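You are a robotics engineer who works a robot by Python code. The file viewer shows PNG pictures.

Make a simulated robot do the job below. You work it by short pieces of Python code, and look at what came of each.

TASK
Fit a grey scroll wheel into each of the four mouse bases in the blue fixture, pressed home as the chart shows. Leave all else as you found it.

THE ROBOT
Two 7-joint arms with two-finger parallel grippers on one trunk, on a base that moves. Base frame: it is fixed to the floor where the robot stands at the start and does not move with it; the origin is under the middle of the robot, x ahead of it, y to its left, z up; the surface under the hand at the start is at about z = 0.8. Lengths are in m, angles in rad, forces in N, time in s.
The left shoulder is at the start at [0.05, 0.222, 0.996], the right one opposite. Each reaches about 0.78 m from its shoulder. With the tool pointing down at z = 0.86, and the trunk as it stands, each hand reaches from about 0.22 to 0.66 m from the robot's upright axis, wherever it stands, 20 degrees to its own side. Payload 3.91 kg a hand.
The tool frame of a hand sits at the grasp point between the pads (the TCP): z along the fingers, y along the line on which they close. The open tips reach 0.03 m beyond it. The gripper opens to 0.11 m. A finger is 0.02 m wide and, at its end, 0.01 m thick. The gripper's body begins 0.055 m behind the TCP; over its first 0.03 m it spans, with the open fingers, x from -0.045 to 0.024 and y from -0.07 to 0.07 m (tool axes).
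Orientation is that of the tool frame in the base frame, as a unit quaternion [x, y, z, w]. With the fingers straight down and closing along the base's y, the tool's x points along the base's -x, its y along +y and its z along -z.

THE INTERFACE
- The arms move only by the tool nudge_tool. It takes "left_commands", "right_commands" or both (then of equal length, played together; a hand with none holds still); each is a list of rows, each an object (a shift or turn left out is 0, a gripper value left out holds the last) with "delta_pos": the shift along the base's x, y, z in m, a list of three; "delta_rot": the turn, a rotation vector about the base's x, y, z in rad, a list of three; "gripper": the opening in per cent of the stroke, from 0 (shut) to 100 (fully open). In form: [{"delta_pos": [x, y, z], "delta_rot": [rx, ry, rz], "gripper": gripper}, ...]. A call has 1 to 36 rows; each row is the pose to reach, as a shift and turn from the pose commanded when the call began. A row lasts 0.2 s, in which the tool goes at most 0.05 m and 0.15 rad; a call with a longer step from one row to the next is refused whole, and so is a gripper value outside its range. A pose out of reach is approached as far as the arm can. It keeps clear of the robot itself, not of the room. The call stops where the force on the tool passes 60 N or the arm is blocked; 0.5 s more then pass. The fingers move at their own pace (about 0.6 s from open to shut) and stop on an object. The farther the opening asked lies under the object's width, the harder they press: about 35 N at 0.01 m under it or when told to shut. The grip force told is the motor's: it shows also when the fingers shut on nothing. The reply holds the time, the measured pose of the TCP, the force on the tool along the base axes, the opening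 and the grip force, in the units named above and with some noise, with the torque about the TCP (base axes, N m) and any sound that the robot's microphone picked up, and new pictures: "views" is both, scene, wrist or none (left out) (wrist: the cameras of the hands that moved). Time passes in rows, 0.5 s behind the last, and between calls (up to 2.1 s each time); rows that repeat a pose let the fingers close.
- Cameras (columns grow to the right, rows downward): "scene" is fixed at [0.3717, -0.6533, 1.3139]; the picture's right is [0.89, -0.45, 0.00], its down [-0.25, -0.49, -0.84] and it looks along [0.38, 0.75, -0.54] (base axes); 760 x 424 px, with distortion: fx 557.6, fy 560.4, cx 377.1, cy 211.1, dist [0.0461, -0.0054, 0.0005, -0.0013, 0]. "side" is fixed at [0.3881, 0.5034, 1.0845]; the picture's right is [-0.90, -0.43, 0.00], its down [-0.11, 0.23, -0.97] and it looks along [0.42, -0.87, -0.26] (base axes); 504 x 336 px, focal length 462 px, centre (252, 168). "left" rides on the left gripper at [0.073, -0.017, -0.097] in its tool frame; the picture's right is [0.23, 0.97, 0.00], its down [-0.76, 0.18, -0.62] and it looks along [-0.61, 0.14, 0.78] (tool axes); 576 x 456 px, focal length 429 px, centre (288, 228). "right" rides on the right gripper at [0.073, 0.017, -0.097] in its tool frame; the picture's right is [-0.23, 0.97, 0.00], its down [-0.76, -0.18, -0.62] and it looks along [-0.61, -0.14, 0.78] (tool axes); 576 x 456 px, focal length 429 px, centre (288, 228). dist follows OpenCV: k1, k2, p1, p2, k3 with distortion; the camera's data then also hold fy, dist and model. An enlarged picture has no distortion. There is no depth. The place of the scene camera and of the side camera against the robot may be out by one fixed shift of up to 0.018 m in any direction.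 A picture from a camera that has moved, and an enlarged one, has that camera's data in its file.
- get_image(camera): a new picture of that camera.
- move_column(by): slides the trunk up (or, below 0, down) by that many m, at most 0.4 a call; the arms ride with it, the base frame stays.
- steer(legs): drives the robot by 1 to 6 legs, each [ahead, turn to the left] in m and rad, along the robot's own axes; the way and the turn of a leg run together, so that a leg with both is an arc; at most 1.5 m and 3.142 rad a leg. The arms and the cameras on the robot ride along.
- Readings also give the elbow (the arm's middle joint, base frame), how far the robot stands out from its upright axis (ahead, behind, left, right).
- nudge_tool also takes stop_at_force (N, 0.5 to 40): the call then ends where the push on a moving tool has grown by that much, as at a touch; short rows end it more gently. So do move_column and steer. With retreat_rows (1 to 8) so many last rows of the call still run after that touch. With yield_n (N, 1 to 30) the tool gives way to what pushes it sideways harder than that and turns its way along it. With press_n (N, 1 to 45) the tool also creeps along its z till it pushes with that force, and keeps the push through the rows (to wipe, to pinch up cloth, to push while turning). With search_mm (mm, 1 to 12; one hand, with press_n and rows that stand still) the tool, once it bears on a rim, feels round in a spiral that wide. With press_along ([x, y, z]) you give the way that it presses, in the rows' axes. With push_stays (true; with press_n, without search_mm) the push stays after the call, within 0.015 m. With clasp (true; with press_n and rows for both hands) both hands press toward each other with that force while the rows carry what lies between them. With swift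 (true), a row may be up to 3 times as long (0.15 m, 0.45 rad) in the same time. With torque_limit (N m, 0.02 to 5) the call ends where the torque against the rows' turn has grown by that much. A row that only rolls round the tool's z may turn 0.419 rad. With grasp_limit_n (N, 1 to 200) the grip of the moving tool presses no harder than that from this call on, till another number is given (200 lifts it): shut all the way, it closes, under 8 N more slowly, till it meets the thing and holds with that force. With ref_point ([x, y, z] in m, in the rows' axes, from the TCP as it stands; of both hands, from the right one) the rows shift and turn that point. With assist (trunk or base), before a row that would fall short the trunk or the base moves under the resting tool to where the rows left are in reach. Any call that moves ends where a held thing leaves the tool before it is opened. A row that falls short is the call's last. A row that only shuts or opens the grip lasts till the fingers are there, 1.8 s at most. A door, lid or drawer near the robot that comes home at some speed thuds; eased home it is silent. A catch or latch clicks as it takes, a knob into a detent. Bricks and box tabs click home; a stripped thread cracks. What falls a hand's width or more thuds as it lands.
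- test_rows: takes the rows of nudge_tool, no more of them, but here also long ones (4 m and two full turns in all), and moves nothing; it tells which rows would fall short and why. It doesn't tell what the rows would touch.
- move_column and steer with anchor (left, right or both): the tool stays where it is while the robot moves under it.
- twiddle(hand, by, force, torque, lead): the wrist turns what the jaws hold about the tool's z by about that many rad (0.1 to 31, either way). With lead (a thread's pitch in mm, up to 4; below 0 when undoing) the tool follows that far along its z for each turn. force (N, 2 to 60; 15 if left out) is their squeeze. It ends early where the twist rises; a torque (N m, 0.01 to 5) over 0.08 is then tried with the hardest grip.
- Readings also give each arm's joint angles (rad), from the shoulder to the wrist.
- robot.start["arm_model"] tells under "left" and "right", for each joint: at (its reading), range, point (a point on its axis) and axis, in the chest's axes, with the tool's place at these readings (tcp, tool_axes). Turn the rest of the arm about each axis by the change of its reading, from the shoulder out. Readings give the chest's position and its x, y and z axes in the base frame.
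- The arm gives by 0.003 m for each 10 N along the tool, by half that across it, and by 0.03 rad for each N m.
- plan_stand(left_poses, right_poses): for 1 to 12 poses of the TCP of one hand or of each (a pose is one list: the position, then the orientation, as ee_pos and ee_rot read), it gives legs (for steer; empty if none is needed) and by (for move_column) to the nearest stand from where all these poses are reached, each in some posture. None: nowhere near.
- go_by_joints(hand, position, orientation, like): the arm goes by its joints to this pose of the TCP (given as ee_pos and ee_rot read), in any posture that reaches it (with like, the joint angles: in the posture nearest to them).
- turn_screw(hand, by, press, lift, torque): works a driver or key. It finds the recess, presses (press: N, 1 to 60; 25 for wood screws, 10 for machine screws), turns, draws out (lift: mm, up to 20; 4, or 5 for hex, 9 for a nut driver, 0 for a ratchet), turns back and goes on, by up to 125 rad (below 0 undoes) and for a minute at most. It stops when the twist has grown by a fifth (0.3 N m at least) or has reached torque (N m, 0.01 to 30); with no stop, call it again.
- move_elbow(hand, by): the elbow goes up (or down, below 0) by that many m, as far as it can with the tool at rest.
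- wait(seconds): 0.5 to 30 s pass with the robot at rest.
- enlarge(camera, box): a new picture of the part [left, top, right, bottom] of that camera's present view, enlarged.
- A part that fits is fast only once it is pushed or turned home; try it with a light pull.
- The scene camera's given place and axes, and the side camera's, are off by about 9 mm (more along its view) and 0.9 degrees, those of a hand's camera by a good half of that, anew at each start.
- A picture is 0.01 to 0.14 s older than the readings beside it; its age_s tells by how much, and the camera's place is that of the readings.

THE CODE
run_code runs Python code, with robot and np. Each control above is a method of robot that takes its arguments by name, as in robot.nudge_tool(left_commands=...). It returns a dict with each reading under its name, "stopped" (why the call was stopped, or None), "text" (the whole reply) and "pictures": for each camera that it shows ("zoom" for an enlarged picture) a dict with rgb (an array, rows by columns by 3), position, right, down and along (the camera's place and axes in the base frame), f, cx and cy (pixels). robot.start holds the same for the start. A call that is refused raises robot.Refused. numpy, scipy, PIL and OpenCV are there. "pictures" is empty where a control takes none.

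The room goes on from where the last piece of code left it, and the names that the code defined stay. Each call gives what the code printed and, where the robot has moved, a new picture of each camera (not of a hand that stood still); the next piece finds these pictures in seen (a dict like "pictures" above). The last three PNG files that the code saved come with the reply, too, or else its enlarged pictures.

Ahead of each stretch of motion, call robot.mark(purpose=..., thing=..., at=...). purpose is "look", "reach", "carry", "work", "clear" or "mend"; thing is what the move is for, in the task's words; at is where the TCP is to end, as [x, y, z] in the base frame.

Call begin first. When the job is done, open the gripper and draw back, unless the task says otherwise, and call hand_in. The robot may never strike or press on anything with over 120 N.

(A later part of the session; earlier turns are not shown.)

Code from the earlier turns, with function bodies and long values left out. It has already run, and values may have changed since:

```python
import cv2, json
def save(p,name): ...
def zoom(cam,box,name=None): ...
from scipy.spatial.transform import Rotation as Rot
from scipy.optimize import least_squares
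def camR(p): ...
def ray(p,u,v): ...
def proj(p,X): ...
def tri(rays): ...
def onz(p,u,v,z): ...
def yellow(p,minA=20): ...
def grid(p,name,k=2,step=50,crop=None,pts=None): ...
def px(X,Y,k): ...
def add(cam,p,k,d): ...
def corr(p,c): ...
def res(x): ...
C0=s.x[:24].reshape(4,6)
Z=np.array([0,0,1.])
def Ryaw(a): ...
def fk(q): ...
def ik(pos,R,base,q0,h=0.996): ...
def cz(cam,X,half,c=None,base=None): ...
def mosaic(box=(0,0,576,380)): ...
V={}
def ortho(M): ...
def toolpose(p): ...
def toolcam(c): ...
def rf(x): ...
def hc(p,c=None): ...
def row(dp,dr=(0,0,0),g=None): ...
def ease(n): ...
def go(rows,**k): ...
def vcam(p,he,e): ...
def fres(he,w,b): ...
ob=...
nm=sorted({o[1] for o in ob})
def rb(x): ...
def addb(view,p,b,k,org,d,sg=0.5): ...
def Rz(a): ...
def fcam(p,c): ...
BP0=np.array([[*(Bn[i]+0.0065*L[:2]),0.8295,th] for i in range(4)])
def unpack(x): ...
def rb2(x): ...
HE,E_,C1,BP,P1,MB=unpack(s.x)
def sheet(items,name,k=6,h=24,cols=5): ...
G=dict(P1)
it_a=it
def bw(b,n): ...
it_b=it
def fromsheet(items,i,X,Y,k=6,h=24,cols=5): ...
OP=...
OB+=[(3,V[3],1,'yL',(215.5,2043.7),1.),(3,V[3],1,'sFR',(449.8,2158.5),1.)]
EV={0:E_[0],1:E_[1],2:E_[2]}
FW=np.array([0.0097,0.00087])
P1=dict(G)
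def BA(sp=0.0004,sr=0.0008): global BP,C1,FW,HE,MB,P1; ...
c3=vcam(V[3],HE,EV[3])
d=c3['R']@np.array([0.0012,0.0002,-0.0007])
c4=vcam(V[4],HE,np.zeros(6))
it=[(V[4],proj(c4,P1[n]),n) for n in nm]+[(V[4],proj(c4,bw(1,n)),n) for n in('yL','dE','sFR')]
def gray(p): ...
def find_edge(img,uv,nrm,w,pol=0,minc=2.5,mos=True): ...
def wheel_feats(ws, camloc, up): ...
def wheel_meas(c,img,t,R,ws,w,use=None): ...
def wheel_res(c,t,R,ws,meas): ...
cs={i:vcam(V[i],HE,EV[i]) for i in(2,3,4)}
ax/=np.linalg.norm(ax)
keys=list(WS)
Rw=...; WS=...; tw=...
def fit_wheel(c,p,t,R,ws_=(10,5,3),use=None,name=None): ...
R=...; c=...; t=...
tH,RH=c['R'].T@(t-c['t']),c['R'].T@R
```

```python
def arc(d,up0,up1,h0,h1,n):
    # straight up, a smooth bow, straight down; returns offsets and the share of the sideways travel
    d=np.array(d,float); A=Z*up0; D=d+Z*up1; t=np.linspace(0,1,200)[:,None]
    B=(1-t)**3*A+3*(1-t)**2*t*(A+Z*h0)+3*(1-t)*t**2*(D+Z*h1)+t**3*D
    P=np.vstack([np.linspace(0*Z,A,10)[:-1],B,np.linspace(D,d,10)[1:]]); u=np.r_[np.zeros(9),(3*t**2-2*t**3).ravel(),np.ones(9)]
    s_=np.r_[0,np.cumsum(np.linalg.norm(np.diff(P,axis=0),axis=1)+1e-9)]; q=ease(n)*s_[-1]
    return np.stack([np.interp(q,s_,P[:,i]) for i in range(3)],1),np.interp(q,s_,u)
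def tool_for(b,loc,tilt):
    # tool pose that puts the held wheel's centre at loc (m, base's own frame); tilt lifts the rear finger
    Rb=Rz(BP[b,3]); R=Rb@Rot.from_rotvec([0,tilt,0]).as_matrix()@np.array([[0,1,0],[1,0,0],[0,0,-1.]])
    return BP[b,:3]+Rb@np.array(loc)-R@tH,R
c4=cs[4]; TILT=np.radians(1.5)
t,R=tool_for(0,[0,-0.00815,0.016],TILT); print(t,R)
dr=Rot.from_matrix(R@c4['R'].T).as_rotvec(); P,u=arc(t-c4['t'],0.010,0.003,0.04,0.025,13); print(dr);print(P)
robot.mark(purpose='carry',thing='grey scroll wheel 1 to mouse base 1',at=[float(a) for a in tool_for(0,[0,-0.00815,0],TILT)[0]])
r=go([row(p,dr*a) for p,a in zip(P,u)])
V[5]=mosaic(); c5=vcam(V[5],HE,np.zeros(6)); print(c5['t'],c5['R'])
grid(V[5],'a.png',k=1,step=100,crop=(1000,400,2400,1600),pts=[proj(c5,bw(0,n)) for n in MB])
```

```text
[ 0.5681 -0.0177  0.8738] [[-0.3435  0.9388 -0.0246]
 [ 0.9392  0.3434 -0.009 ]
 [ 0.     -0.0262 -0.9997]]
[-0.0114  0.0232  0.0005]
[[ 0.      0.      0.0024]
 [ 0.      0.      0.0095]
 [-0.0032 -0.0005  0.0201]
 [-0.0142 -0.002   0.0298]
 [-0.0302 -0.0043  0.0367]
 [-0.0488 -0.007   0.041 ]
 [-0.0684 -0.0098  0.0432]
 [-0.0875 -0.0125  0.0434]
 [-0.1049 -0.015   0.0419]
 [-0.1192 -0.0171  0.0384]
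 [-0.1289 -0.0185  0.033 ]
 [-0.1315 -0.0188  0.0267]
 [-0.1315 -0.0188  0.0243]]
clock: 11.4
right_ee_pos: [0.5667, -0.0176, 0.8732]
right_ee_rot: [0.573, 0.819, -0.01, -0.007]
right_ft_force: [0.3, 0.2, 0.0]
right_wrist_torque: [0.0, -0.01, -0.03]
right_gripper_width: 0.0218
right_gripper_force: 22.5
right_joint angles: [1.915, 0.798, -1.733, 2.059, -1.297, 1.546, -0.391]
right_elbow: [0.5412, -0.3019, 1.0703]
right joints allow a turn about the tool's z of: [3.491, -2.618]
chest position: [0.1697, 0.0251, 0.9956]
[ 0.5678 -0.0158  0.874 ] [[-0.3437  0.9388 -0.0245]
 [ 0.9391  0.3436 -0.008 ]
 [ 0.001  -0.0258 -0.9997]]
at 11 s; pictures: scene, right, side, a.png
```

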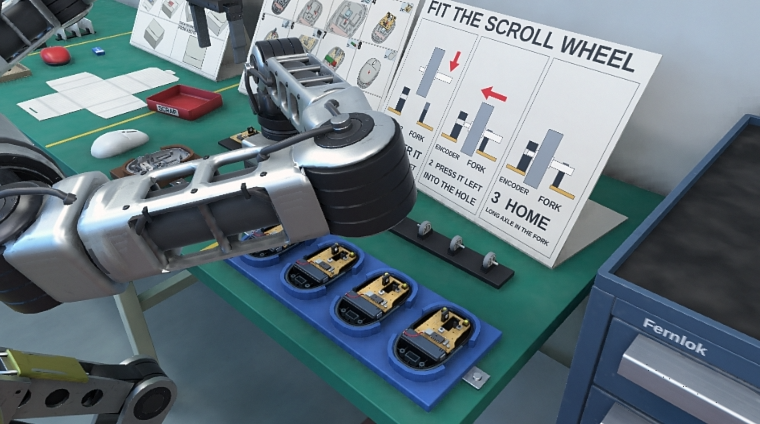

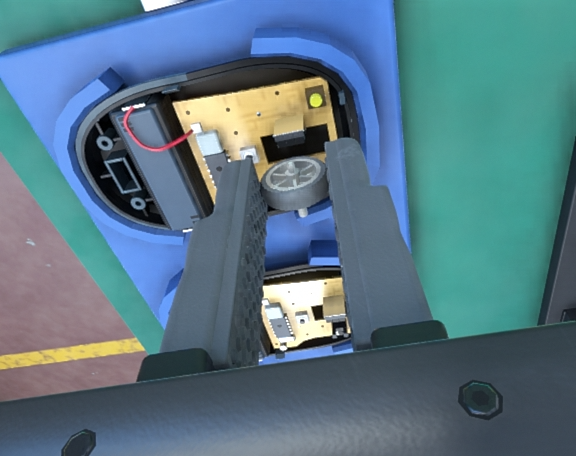

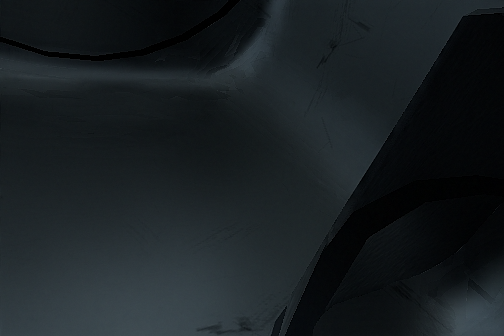

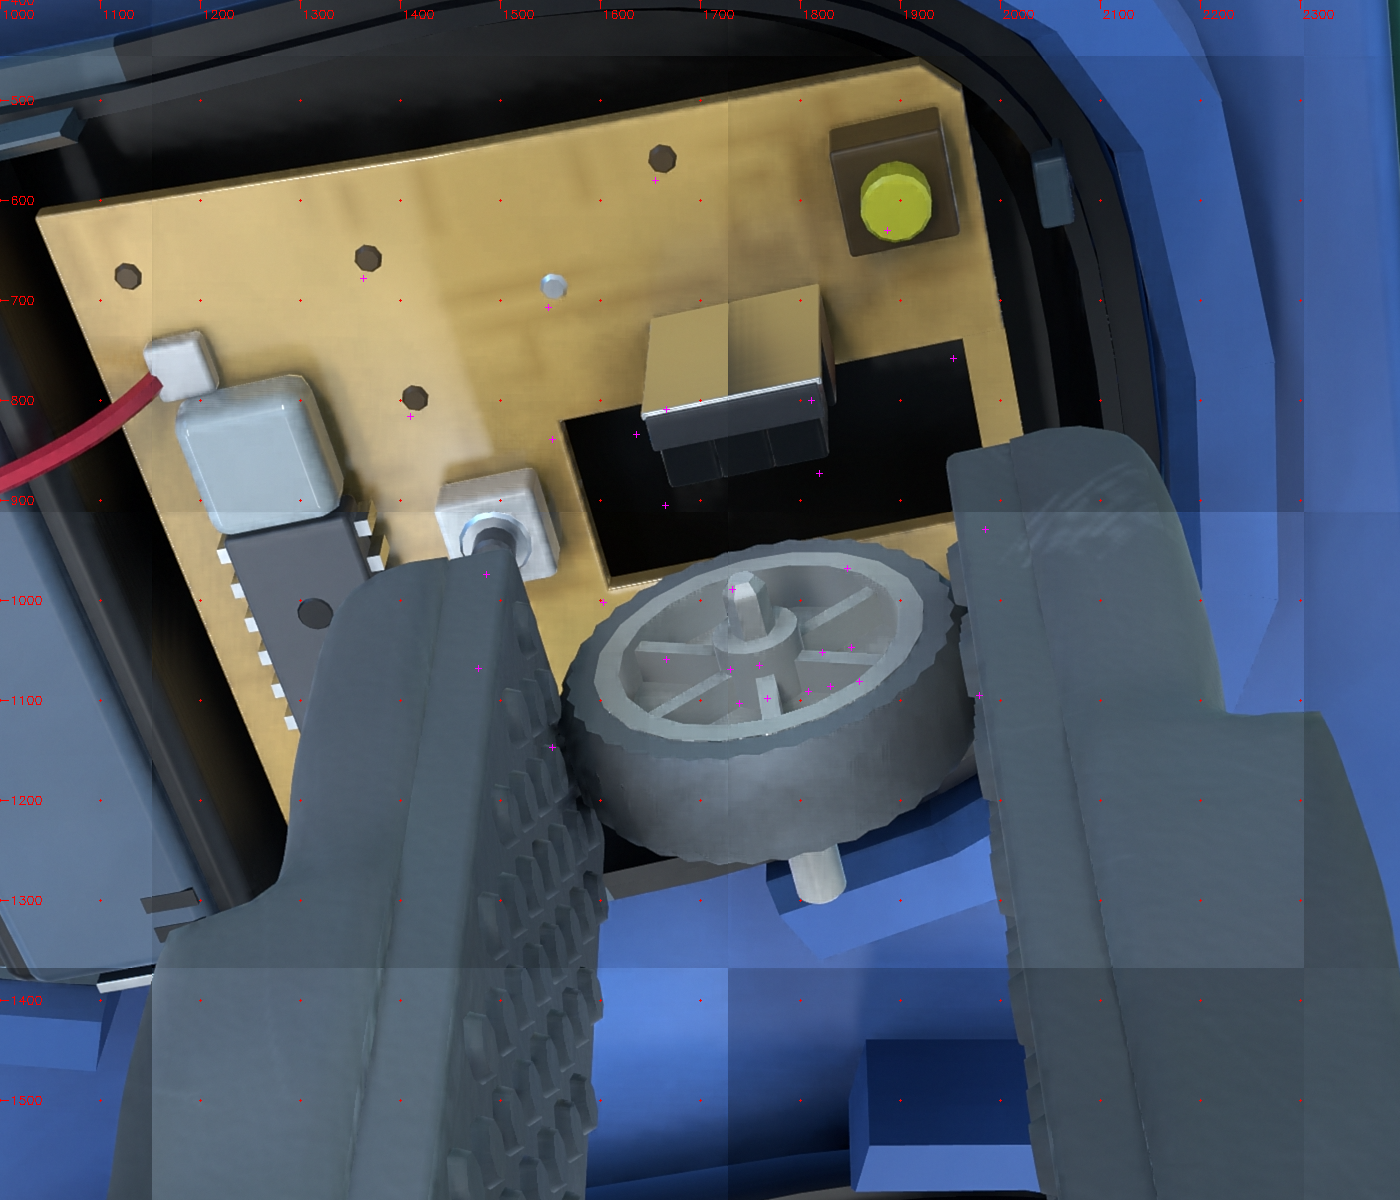

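```python
MASK=np.zeros((2736,3456),np.uint8)
for poly in ([(1360,960),(1525,935),(1615,1230),(1600,2300),(800,2300),(1130,1330),(1270,1270),(1300,1050)],[(1935,845),(2130,810),(2180,900),(2240,1100),(2340,1100),(2700,2100),(2080,2200),(2000,1500)],[(0,2380),(3456,1900),(3456,2736),(0,2736)]): cv2.fillPoly(MASK,[np.array(poly)],1)
MASK[2270:]=1; MASKW=MASK.copy(); cv2.fillPoly(MASKW,[np.array([(1550,1080),(1600,1000),(1720,940),(1850,925),(1950,960),(1990,1180),(1860,1310),(1790,1310),(1650,1265),(1590,1220)])],1)
def free(uv,m,r=22):
    u,v=int(uv[0]),int(uv[1]); return r<u<3456-r and r<v<2736-r and not m[v-r:v+r,u-r:u+r].any()
def fit_dot(c,p,X,rad,pol,off,w=5):
    ph=np.linspace(0,2*np.pi,48,endpoint=False); ring=proj(c,X+rad*np.stack([np.cos(ph),np.sin(ph),0*ph],1)); c0=proj(c,X); off=np.array(off,float); dr=0
    tt=np.roll(ring,-1,0)-np.roll(ring,1,0); n=np.stack([-tt[:,1],tt[:,0]],1); n/=np.linalg.norm(n,axis=1)[:,None]; n*=np.sign(((ring-c0)*n).sum(1))[:,None]
    for ww in(w,3):
        e,ok=find_edge(gray(p) if pol>0 else gray(p)[...,[2,2,2]] if False else gray(p),ring+off+dr*n,n,ww,pol)
        if ok.sum()<30: return None
        A=np.c_[n,np.ones(48)][ok]; b=((e-ring)*n).sum(1)[ok]; s=least_squares(lambda x:A@x-b,np.r_[off,dr],loss='soft_l1',f_scale=0.7); off,dr=s.x[:2],s.x[2]
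    if np.median(abs(s.fun))>0.7 or abs(dr)>2.5: return None
    return c0+off
def fit_corner(c,p,X,dirs,off,w=5):
    c0=proj(c,X); A=[];B=[]
    for d,ln in dirs:
        P=proj(c,X+np.linspace(0.0005,ln,16)[:,None]*d); t=P[-1]-P[0]; n=np.array([-t[1],t[0]])/np.linalg.norm(t)
        e,ok=find_edge(gray(p),P+off,np.tile(n,(16,1)),w,0,minc=1.5)
        if ok.sum()<9: return None
        b=((e-P)@n)[ok]
        if np.median(abs(b-np.median(b)))>0.6: return None
        A.append(n);B.append(np.median(b))
    return c0+np.linalg.solve(A,B)
def coarse(c,p,b,m):
    g=p['rgb'][...,0].astype(np.float32); g=np.log(cv2.GaussianBlur(g,(0,0),14)+20)-np.log(cv2.GaussianBlur(g,(0,0),5)+20); T=[]
    for n in('dA','dB','dC','dD','dE','dF'):
        if n in MB and free(proj(c,bw(b,n)),m,51):
            u,v=np.round(proj(c,bw(b,n))).astype(int); T.append(g[v-50:v+51,u-50:u+51])
    T=np.min(T,0); j,i=np.unravel_index(T.argmax(),T.shape); return np.array([i-50.,j-50.])
def detect(c,p,b,off,m,w=5):
    Rb=Rz(BP[b,3]); f_,l_=Rb[:,0],Rb[:,1]; out={}
    for n in('dA','dB','dC','dD','dE','dF','chip','wL'):
        if n in MB and free(proj(c,bw(b,n))+off,m): out[n]=(fit_dot(c,p,bw(b,n),{'chip':0.00118,'wL':0.0008}.get(n,0.00082),0 if n=='wL' else 1,off,w),0.25 if n[0]=='d' else 0.5)
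    if (c['position']-BP[b,:3])@l_>0.03:
        for n,dirs in dict(sFL=[(-f_,0.005),(-l_,0.004)],eFi=[(-f_,0.003),(l_,0.002)],eRi=[(f_,0.003),(l_,0.002)]).items():
            if free(proj(c,bw(b,n))+off,m) and np.linalg.norm(c['position']-BP[b,:3])<0.2: out[n]=(fit_corner(c,p,bw(b,n),dirs,off,w),0.5)
    return {n:v for n,v in out.items() if v[0] is not None}
def pnp(p,pts,e0=np.zeros(6)):
    X=np.array([a[0] for a in pts]);U=np.array([a[1] for a in pts]);sg=np.array([a[2] for a in pts])[:,None]
    f=lambda e:np.r_[((proj(vcam(p,HE,e*1e-3),X)-U)/sg).ravel(),e[:3]/1.0,e[3:]/0.8]
    s=least_squares(f,e0*1e3); s=least_squares(f,s.x,loss='soft_l1',f_scale=1.5); return s.x*1e-3,(s.fun[:-6].reshape(-1,2)*sg)
off=coarse(c5,V[5],0,MASKW); D=detect(c5,V[5],0,off,MASKW,7); print(off,D)
e5,rs=pnp(V[5],[(bw(0,n),*v) for n,v in D.items() if n[0]!='e']); print(e5*1e3,rs); c5=vcam(V[5],HE,e5)
def loc(b,X): return Rz(BP[b,3]).T@(X-BP[b,:3])
MB['dF']=loc(0,onz(c5,1128,676,BP[0,2]-0.0074)); print(MB['dF'])
it=[(V[5],proj(c5,bw(b,n)),f'{b}{n}') for b,ns in((0,['yL','sRL','sFL','sRR','eRi','eFi','pR','pF']),(1,['dA','dB','dC','dD','dE','dF','dp','sRL','sRR','pR','eRi','kRi'])) for n in ns]; sheet(it,'b.png',k=4,h=36)
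t,R=fit_wheel(c5,V[5],c5['t']+c5['R']@tH,c5['R']@RH); print(loc(0,t)*1e3,Rz(BP[0,3]).T@R[:,1],c5['R'].T@(t-c5['t'])*1e3)
```

```text
[  8. -22.] {'dC': (array([1414.7043,  797.608 ]), 0.25), 'dD': (array([1367.8096,  657.9241]), 0.25), 'dE': (array([1661.9761,  558.3655]), 0.25), 'wL': (array([1553.2482,  685.541 ]), 0.5), 'sFL': (array([1961.8624,  738.021 ]), 0.5), 'eRi': (array([1669.8858,  888.1871]), 0.5)}
[-0.2801 -1.4485 -0.3235  0.036  -0.1678 -0.996 ] [[-0.0958 -0.071 ]
 [-0.0299 -0.1988]
 [ 0.0821  0.0846]
 [ 0.3901  1.2698]
 [-0.2141 -0.0017]]
[-0.0341  0.0138 -0.0074]
wheel fit 62.7 188
[-0.4035 -7.4567 15.8338] [-0.002   1.      0.0026] [-0.8766 -0.0151 27.8284]
at 11 s; pictures: b.png
```

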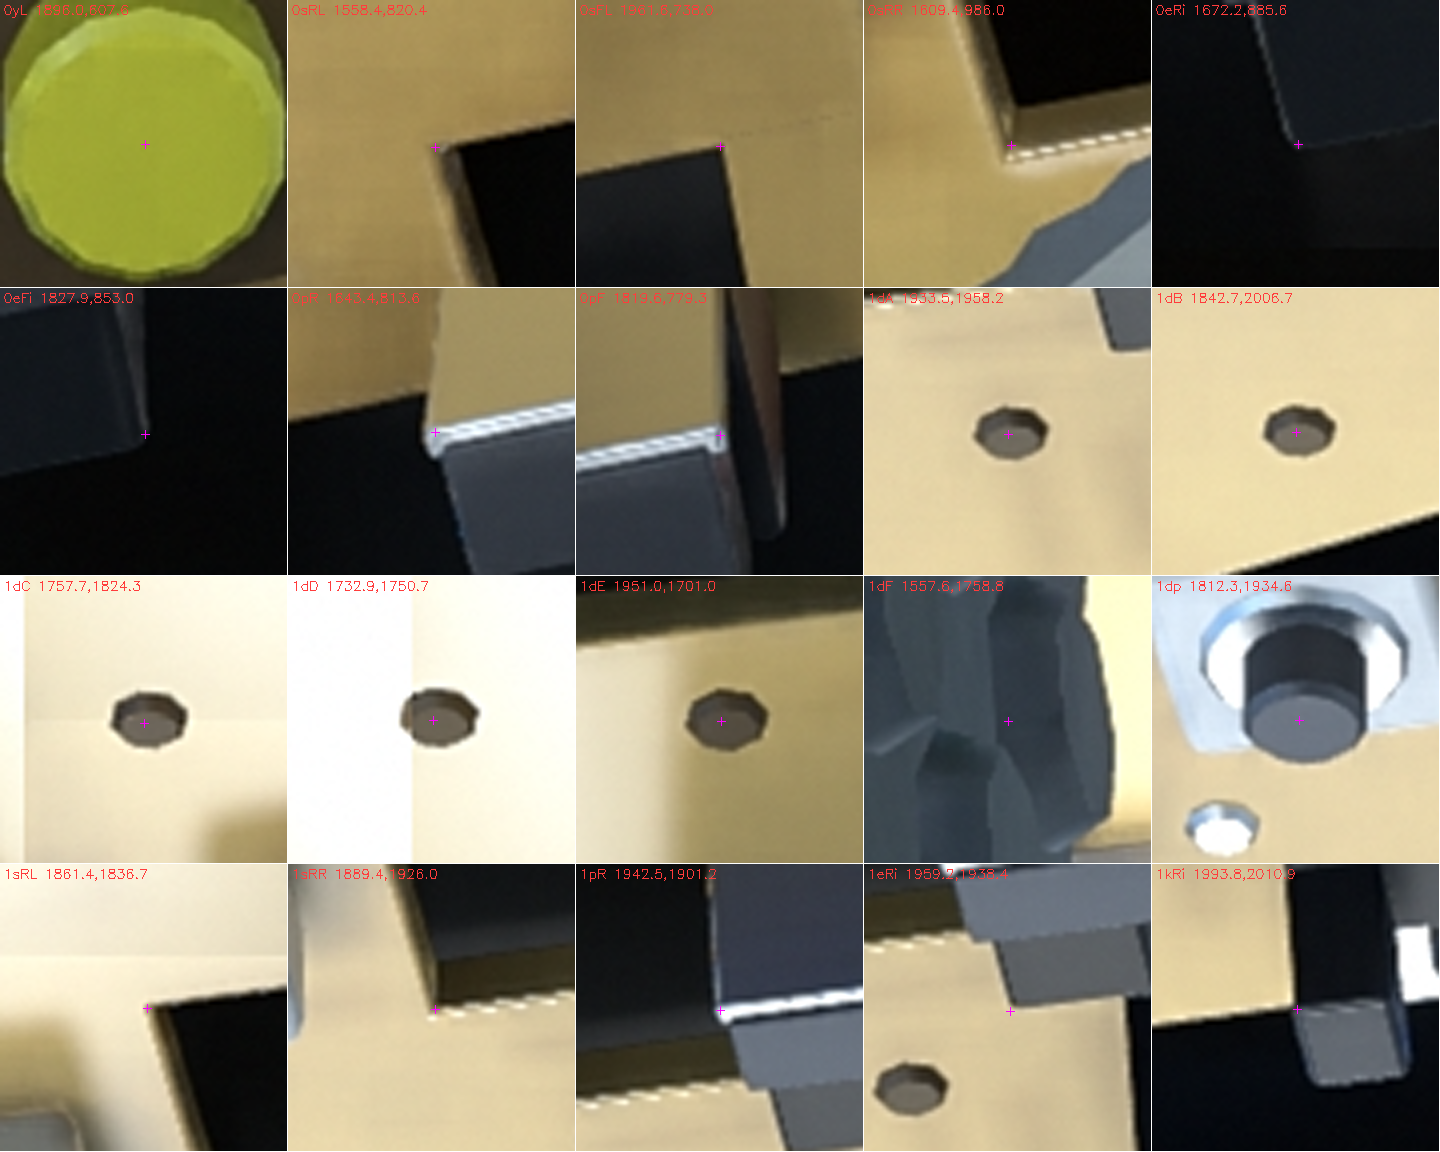

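```python
def locate(i,b,m=None,name=None,wheel=True,others=True,keep=False):
    global tH,RH
    p=V[i]; m=MASKW if m is None else m; c=vcam(p,HE,np.zeros(6)); off=coarse(c,p,b,m)
    D=detect(c,p,b,off,m,7); e,_=pnp(p,[(bw(b,n),*v) for n,v in D.items() if n[0]!='e']); c=vcam(p,HE,e); pts=[];lab=[]
    for bb in (range(4) if others else [b]):
        if (BP[bb,:3]-c['position'])@c['along']<0.05: continue
        for n,v in detect(c,p,bb,np.zeros(2),m,5).items():
            if n[0]!='e':
                pts.append((bw(bb,n),v[0],v[1]*(1 if bb==b else 2)));lab.append(f'{bb}{n}')
                if keep: OB.append((i,p,bb,n,tuple(v[0]),v[1]))
    e,rs=pnp(p,pts,e); c=vcam(p,HE,e); EV[i]=e
    print('marks',lab,'rms px',np.sqrt((rs**2).mean()).round(2),'corr',np.round(e*1e3,2)); print('tip point',np.round(loc(b,c['t']+c['R']@[0,0,0.028])*1e3,2))
    if not wheel: return c
    t,R=fit_wheel(c,p,c['t']+c['R']@tH,c['R']@RH,name=name,use=wheel if isinstance(wheel,list) else None)
    tH,RH=c['R'].T@(t-c['t']),c['R'].T@R
    print('wheel in base',np.round(loc(b,t)*1e3,2),'axle',Rz(BP[b,3]).T@R[:,1],'in tool',np.round(tH*1e3,2),RH[:,1])
    return c,loc(b,t)
c5,w=locate(5,0,keep=True)
for i,b,n,X,Y,sg in [(0,0,'yL',144,144,.5),(3,0,'sRR',1006,158,1),(4,0,'eRi',1293,150,1),(5,0,'eFi',147,442,1),(14,1,'dp',1305,725,.6)]: OB.append((5,V[5],b,n,fromsheet(it,i,X,Y,k=4,h=36)[1],sg))
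s=BA(0.0008,0.0008)
for n in MB: print(n,np.round(MB[n]*1e3,2),end='; ')
c5,w=locate(5,0)
d=Rz(BP[0,3])@(np.array([0,-0.00815,0.0065])-w)
rows=[row([d[0]*min(1,2*e),d[1]*min(1,2*e),d[2]*e]) for e in ease(5)]
r=go(rows,stop_at_force=4)
V[6]=mosaic(); c6,w=locate(6,0,name='a.png')
```

```text
marks ['0dC', '0dD', '0dE', '0dF', '0wL', '0sFL', '1dA', '1dB', '1dC', '1dD', '1dE', '1wL'] rms px 0.44 corr [-0.28 -1.45 -0.38 -0.73 -0.   -1.64]
tip point [-0.4  -6.6  15.61]
wheel fit 62.7 188
wheel in base [-0.42 -7.48 15.78] axle [-0.0013  1.      0.002 ] in tool [-0.88 -0.02 27.83] [ 1.     -0.0028 -0.0016]
cost 83.63351135663936 498 198 HE [ 0.1873 -3.0031  6.9673 -5.6695 -0.954  -2.0758]
[[-0.3   0.37 -0.1   0.11  0.45 -0.11]
 [-0.2  -0.    0.18 -0.36 -0.09 -0.12]
 [ 0.57 -0.22  0.11 -0.01 -0.05  0.95]
 [ 0.04  0.31  0.88 -0.17 -0.53  0.25]
 [ 0.22  0.5  -0.56 -0.01 -0.2  -0.58]
 [-0.3  -1.34 -0.35 -0.25  0.11 -0.2 ]]
[[ 0.5649 -0.0111  0.8301  0.3522]
 [ 0.5973 -0.0992  0.8301  0.3525]
 [ 0.6297 -0.1873  0.8301  0.3531]
 [ 0.6623 -0.2755  0.8301  0.3518]] [20.1788 20.1952 20.2335 20.1581]
bFi [  3.65 -13.05  -7.49]; bRi [ -3.75 -12.95  -7.44]; dA [ -9.02 -17.07  -7.41]; dB [-18.01 -22.07  -7.43]; dC [-20.02   2.91  -7.41]; dD [-20.03  11.91  -7.4 ]; dE [-2.04 13.91 -7.4 ]; dp [-17.37  -5.98  -2.55]; eFi [ 4.45 -0.01  4.39]; eRb [-4.85 -0.01 -7.49]; eRi [-4.45  0.01  4.61]; gFi [  1.96 -12.94   2.  ]; gFo [  1.93 -15.43   2.  ]; gRi [ -1.88 -12.99   2.03]; gRo [ -1.94 -15.43   1.98]; kFi [  3.72 -12.98   1.97]; kFo [  3.72 -15.43   1.95]; kRi [ -3.69 -12.95   2.  ]; kRo [ -3.72 -15.45   1.99]; mb [ -0.07 -18.71  -3.1 ]; pF [4.93 4.53 4.55]; pR [-4.94  4.62  4.54]; sFL [12.52 -0.46 -7.5 ]; sFR [ 12.52 -12.21  -7.51]; sRL [-12.05  -0.46  -7.49]; sRR [-11.97 -12.21  -7.51]; wL [-10.02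   7.94  -7.25]; wR [-21.02 -15.1   -7.29]; yL [10.46 10.43 -2.06]; yR [ 10.46 -20.58  -2.08]; dF [ -3924.63  -4013.01 -10834.4 ]; marks ['0dC', '0dD', '0dE', '0wL', '0sFL', '1dA', '1dB', '1dC', '1dD', '1dE'] rms px 0.28 corr [-0.31 -1.34 -0.32 -0.02 -0.07 -0.23]
tip point [-0.39 -6.57 15.59]
wheel fit 62.7 187
wheel in base [-0.4  -7.47 15.74] axle [-0.0011  1.      0.0024] in tool [-0.89 -0.02 27.85] [ 1.     -0.0027 -0.0014]
clock: 12.8
right_ee_pos: [0.5682, -0.017, 0.8622]
right_ee_rot: [0.573, 0.819, -0.01, -0.007]
right_ft_force: [0.3, 0.1, -0.2]
right_wrist_torque: [0.01, -0.01, 0.01]
right_gripper_width: 0.0218
right_gripper_force: 23.0
right_joint angles: [1.894, 0.799, -1.744, 2.061, -1.321, 1.531, -0.391]
right_elbow: [0.542, -0.3027, 1.0622]
right joints allow a turn about the tool's z of: [3.665, -2.618]
chest position: [0.1697, 0.0251, 0.9956]
Traceback (most recent call last):
  File "code27", line 5, in locate
    D=detect(c,p,b,off,m,7); e,_=pnp(p,[(bw(b,n),*v) for n,v in D.items() if n[0]!='e']); c=vcam(p,HE,e); pts=[];lab=[]
                                 ~~~^^^^^^^^^^^^^^^^^^^^^^^^^^^^^^^^^^^^^^^^^^^^^^^^^^^^
  File "code26", line 43, in pnp
    s=least_squares(f,e0*1e3); s=least_squares(f,s.x,loss='soft_l1',f_scale=1.5); return s.x*1e-3,(s.fun[:-6].reshape(-1,2)*sg)
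  File "code26", line 42, in <lambda>
    f=lambda e:np.r_[((proj(vcam(p,HE,e*1e-3),X)-U)/sg).ravel(),e[:3]/1.0,e[3:]/0.8]
                       ~~~~^^^^^^^^^^^^^^^^^^^^^
  File "code5", line 10, in proj
    c=(np.asarray(X)-p['position'])@camR(p); return np.stack([p['cx']+p['f']*c[...,0]/c[...,2],p['cy']+p.get('fy',p['f'])*c[...,1]/c[...,2]],-1)
       ~~~~~~~~~~~~~^~~~~~~~~~~~~~
ValueError: operands could not be broadcast together with shapes (0,) (3,)
at 13 s; pictures: scene, right, side, 242_zoom.png, 243_zoom.png, 244_zoom.png
```

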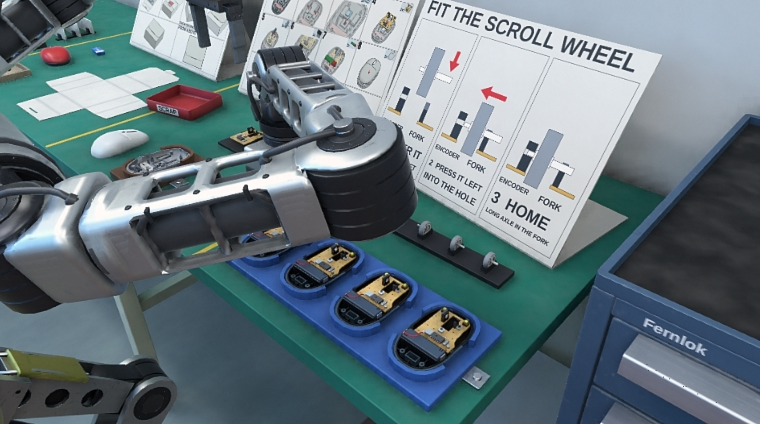

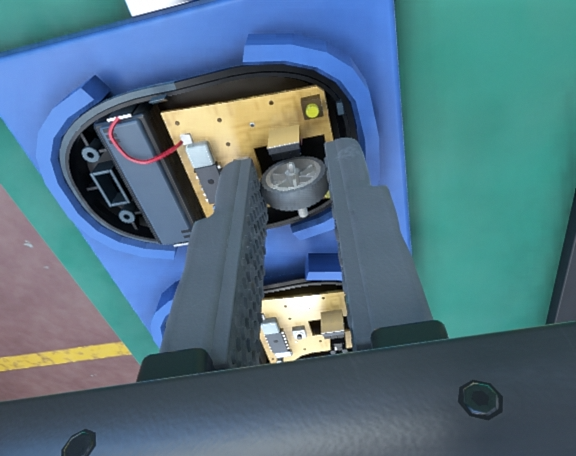

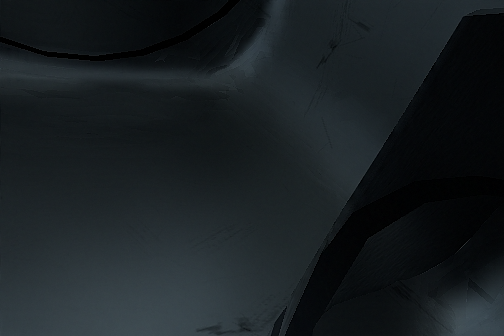

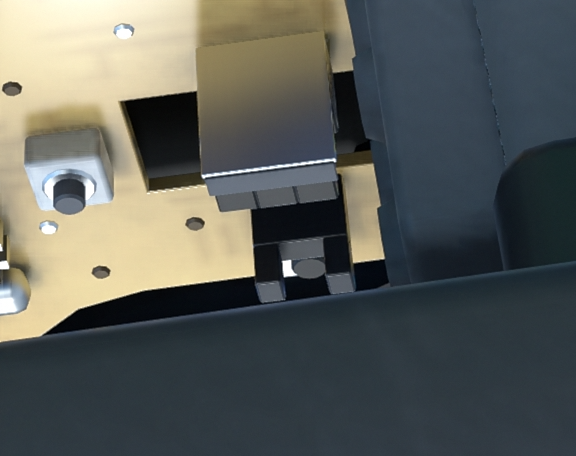

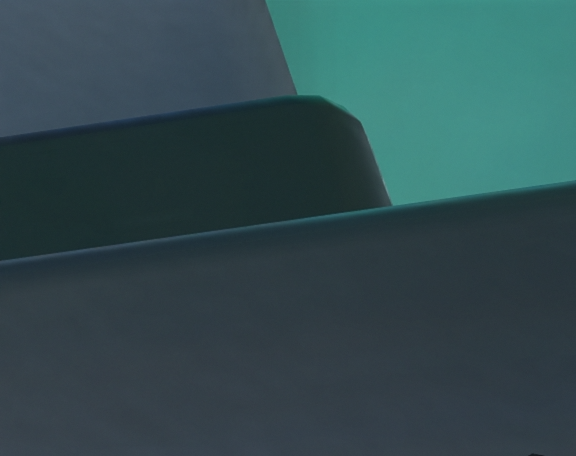

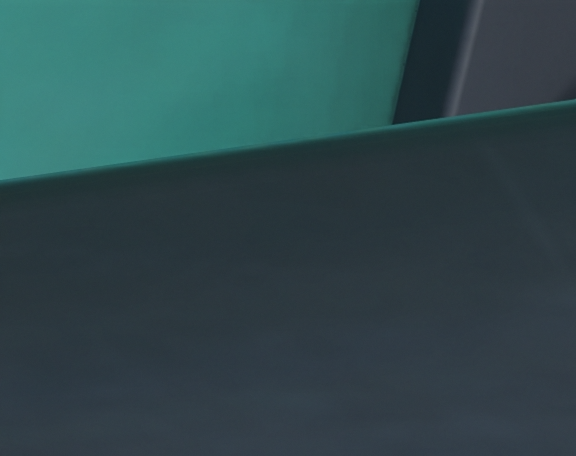

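```python
MB['dF']=np.array([-34.03,13.91,-7.40])*1e-3
OB=[o for o in OB if o[3]!='dF']
c5,w=locate(5,0)
c6,w=locate(6,0,name='a.png')
```

```text
marks ['0dC', '0dD', '0dE', '0dF', '0wL', '0sFL', '1dA', '1dB', '1dC', '1dD', '1dE', '1wL'] rms px 0.39 corr [-0.31 -1.34 -0.31  0.07 -0.11 -0.23]
tip point [-0.39 -6.57 15.6 ]
wheel fit 62.6 187
wheel in base [-0.4  -7.46 15.75] axle [-0.0011  1.      0.0024] in tool [-0.89 -0.02 27.85] [ 1.     -0.0027 -0.0014]
marks ['0dC', '0dD', '0dE', '0dF', '0wL', '0sFL', '1dA', '1dB', '1dC', '1dD', '1dE', '1wL'] rms px 0.41 corr [-0.15 -0.72 -0.55  1.42  0.3   1.03]
tip point [ 0.87 -7.53  5.8 ]
wheel fit 69.3 187
wheel in base [ 0.86 -8.4   6.  ] axle [-0.0011  1.      0.0018] in tool [-0.87 -0.01 27.81] [ 1.     -0.0028 -0.0012]
at 13 s; pictures: a.png
```

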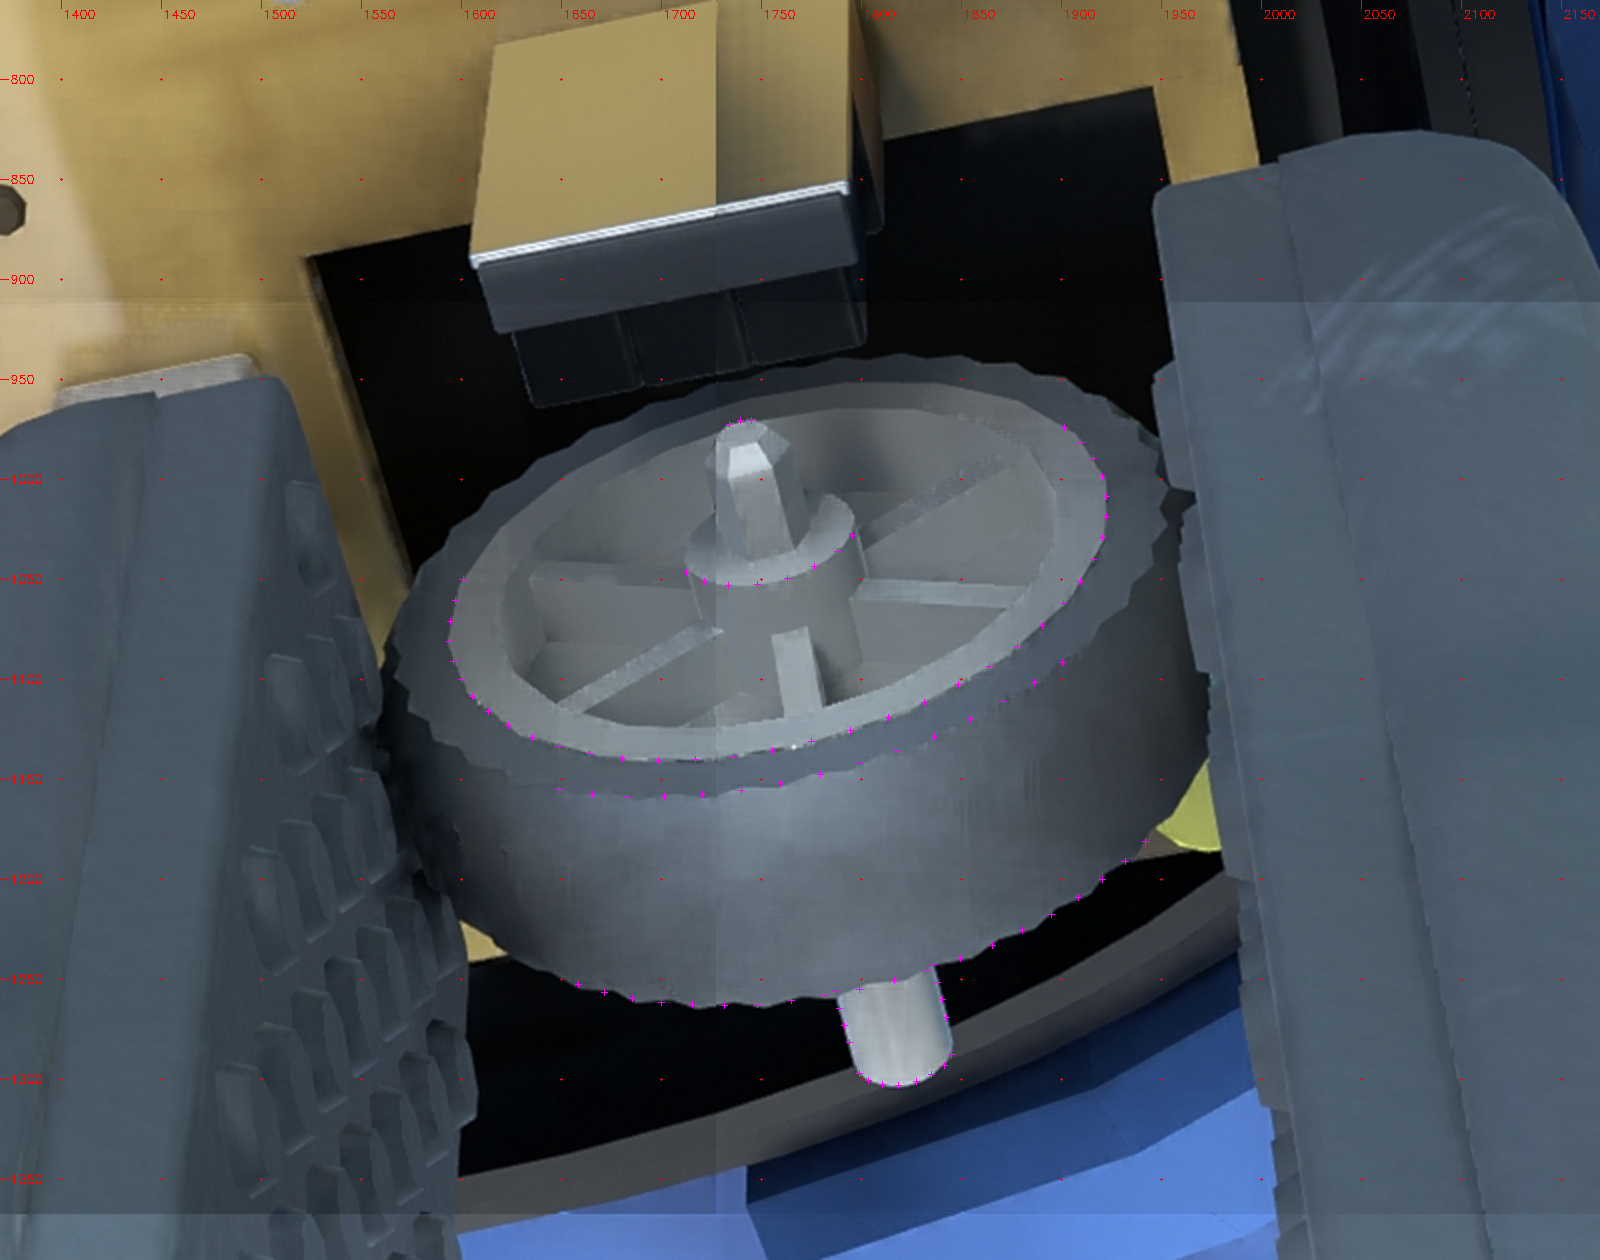

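```python
d=Rz(BP[0,3])@(np.array([0,-0.0082,0.0004])-w)
rows=[row([d[0]*a,d[1]*a,d[2]*e]) for a,e in zip([.6,1,1,1,1,1],[.08,.25,.5,.75,.93,1])]
r=go(rows,stop_at_force=3)
V[7]=mosaic(); c7,w=locate(7,0,name='a.png',wheel=[0,1,2,3,4,6,7])
```

```text
clock: 14.3
right_ee_pos: [0.5682, -0.0187, 0.8581]
right_ee_rot: [0.573, 0.82, -0.012, -0.008]
right_ft_force: [0.1, -0.2, 0.6]
right_wrist_torque: [0.01, 0.05, -0.02]
right_gripper_width: 0.0218
right_gripper_force: 22.4
right_joint angles: [1.883, 0.803, -1.751, 2.072, -1.335, 1.52, -0.386]
right_elbow: [0.5433, -0.2998, 1.0612]
right joints allow a turn about the tool's z of: [3.665, -2.618]
chest position: [0.1697, 0.0251, 0.9956]
marks ['0dC', '0dD', '0dE', '0dF', '0wL', '1dC', '1dD', '1dE', '1wL'] rms px 0.5 corr [ 0.44 -0.3   0.25 -0.6   0.42 -1.33]
tip point [-0.5  -7.59 -0.32]
wheel fit 67.3 181
wheel in base [-0.51 -8.47 -0.13] axle [ 0.0004  1.     -0.0001] in tool [-0.88 -0.02 27.81] [ 1.     -0.0025 -0.0001]
at 14 s; pictures: scene, right, side, a.png
```

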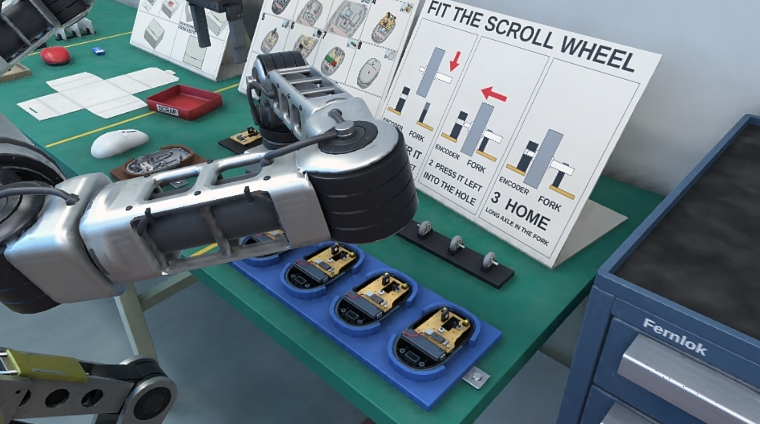

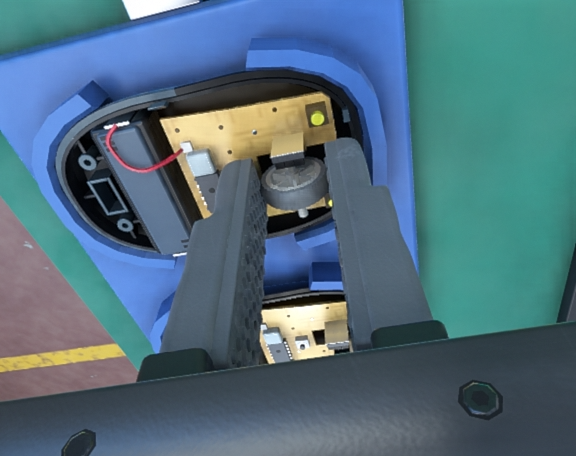

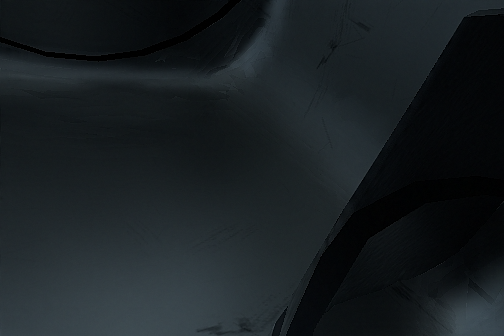

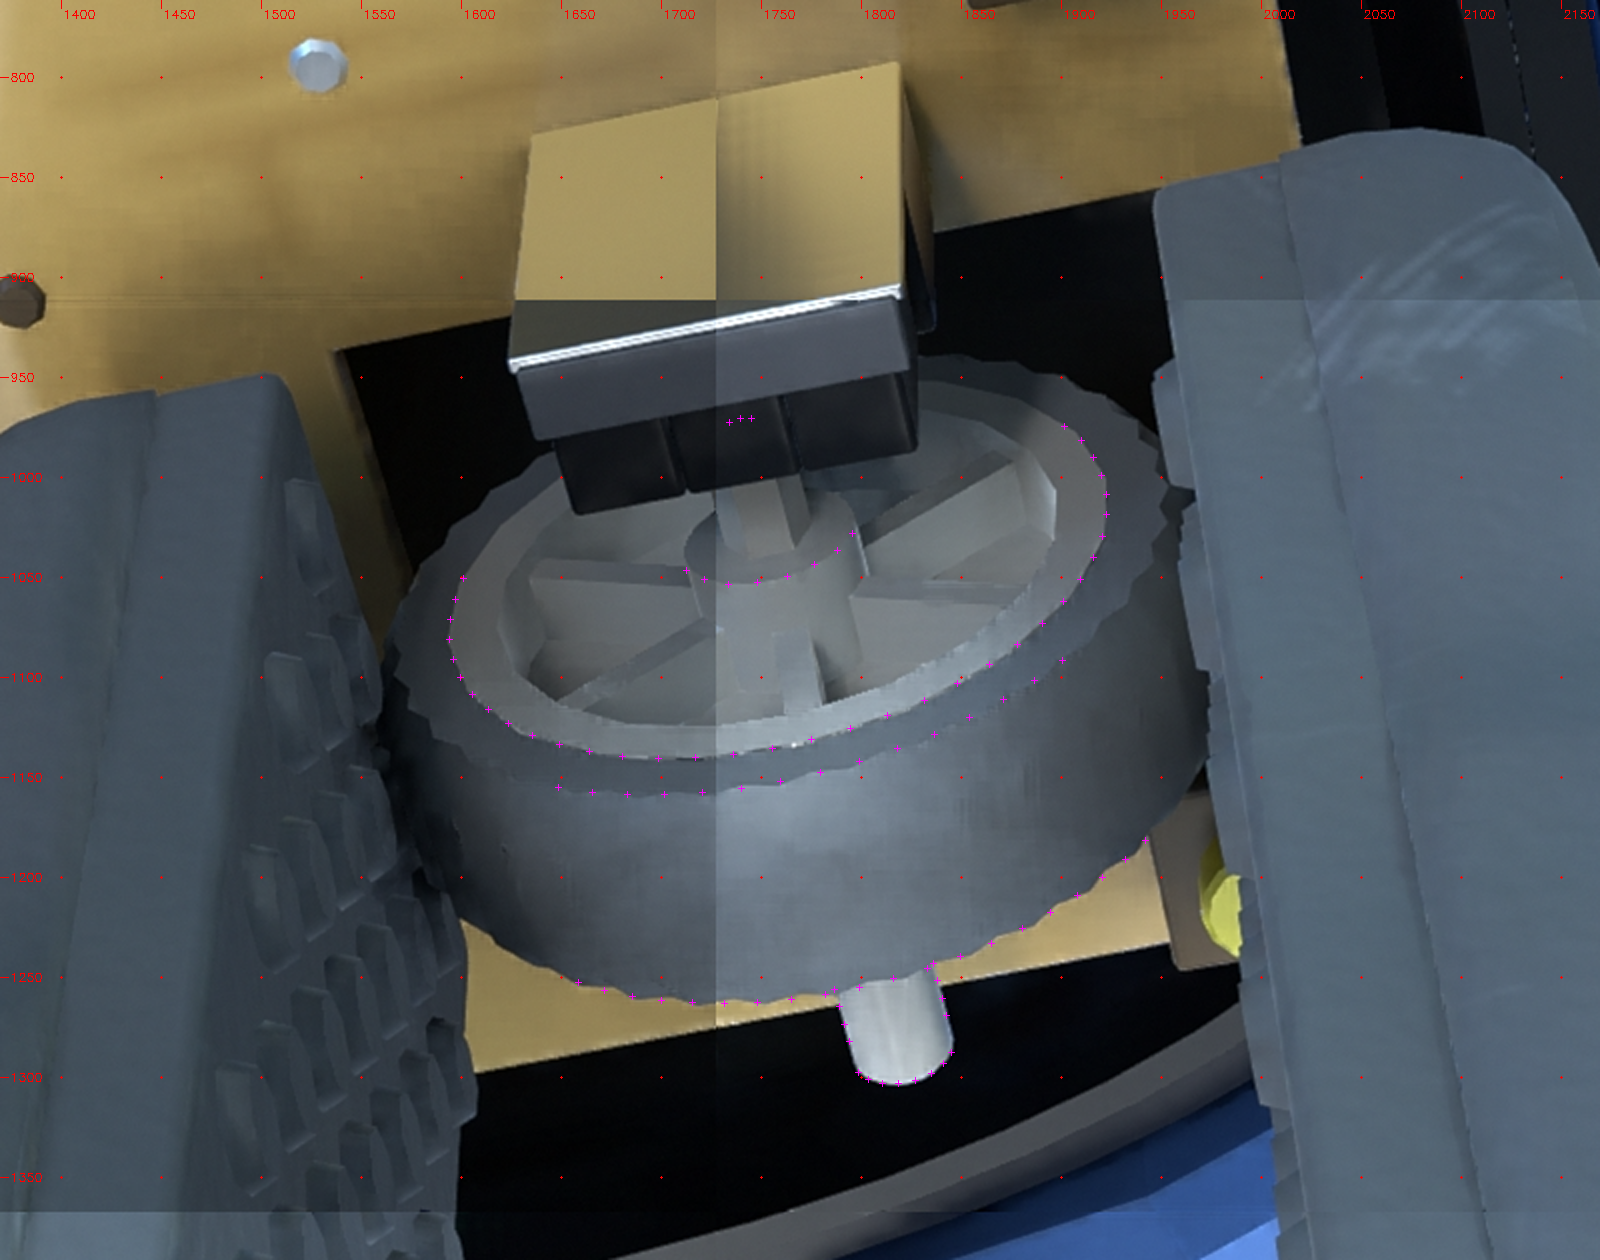

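```python
robot.mark(purpose='work',thing='grey scroll wheel 1, pressed left into the encoder hole',at=[float(a) for a in tool_for(0,[0,-0.0044,0],TILT)[0]])
Rb=Rz(BP[0,3]); NOTIP=[0,1,2,3,4,6,7]
rows=[row(Rb@np.array([0.4,l,0.1])*1e-3) for l in (0.3,0.7,1.2,1.8,2.4)]
r=go(rows,stop_at_force=4)
V[8]=mosaic(); c8,w=locate(8,0,name='a.png',wheel=NOTIP)
```

```text
clock: 15.7
right_ee_pos: [0.5666, -0.0165, 0.8605]
right_ee_rot: [0.572, 0.82, -0.011, -0.007]
right_ft_force: [0.3, 0.1, 0.1]
right_wrist_torque: [-0.02, -0.02, 0.0]
right_gripper_width: 0.0218
right_gripper_force: 22.6
right_joint angles: [1.885, 0.794, -1.745, 2.068, -1.33, 1.524, -0.379]
right_elbow: [0.543, -0.3022, 1.06]
right joints allow a turn about the tool's z of: [3.665, -2.618]
chest position: [0.1697, 0.0251, 0.9956]
marks ['0dD', '0dE', '0dF', '0wL', '1dC', '1dE', '1wL'] rms px 0.62 corr [ 0.33  0.21 -1.69 -2.3   0.32 -1.78]
tip point [-0.14 -5.08  1.39]
wheel fit 67.8 181
wheel in base [-0.14 -5.94  1.61] axle [ 0.0011  1.     -0.0028] in tool [-0.86 -0.01 27.79] [ 1.     -0.0028 -0.0001]
at 16 s; pictures: scene, side, a.png
```

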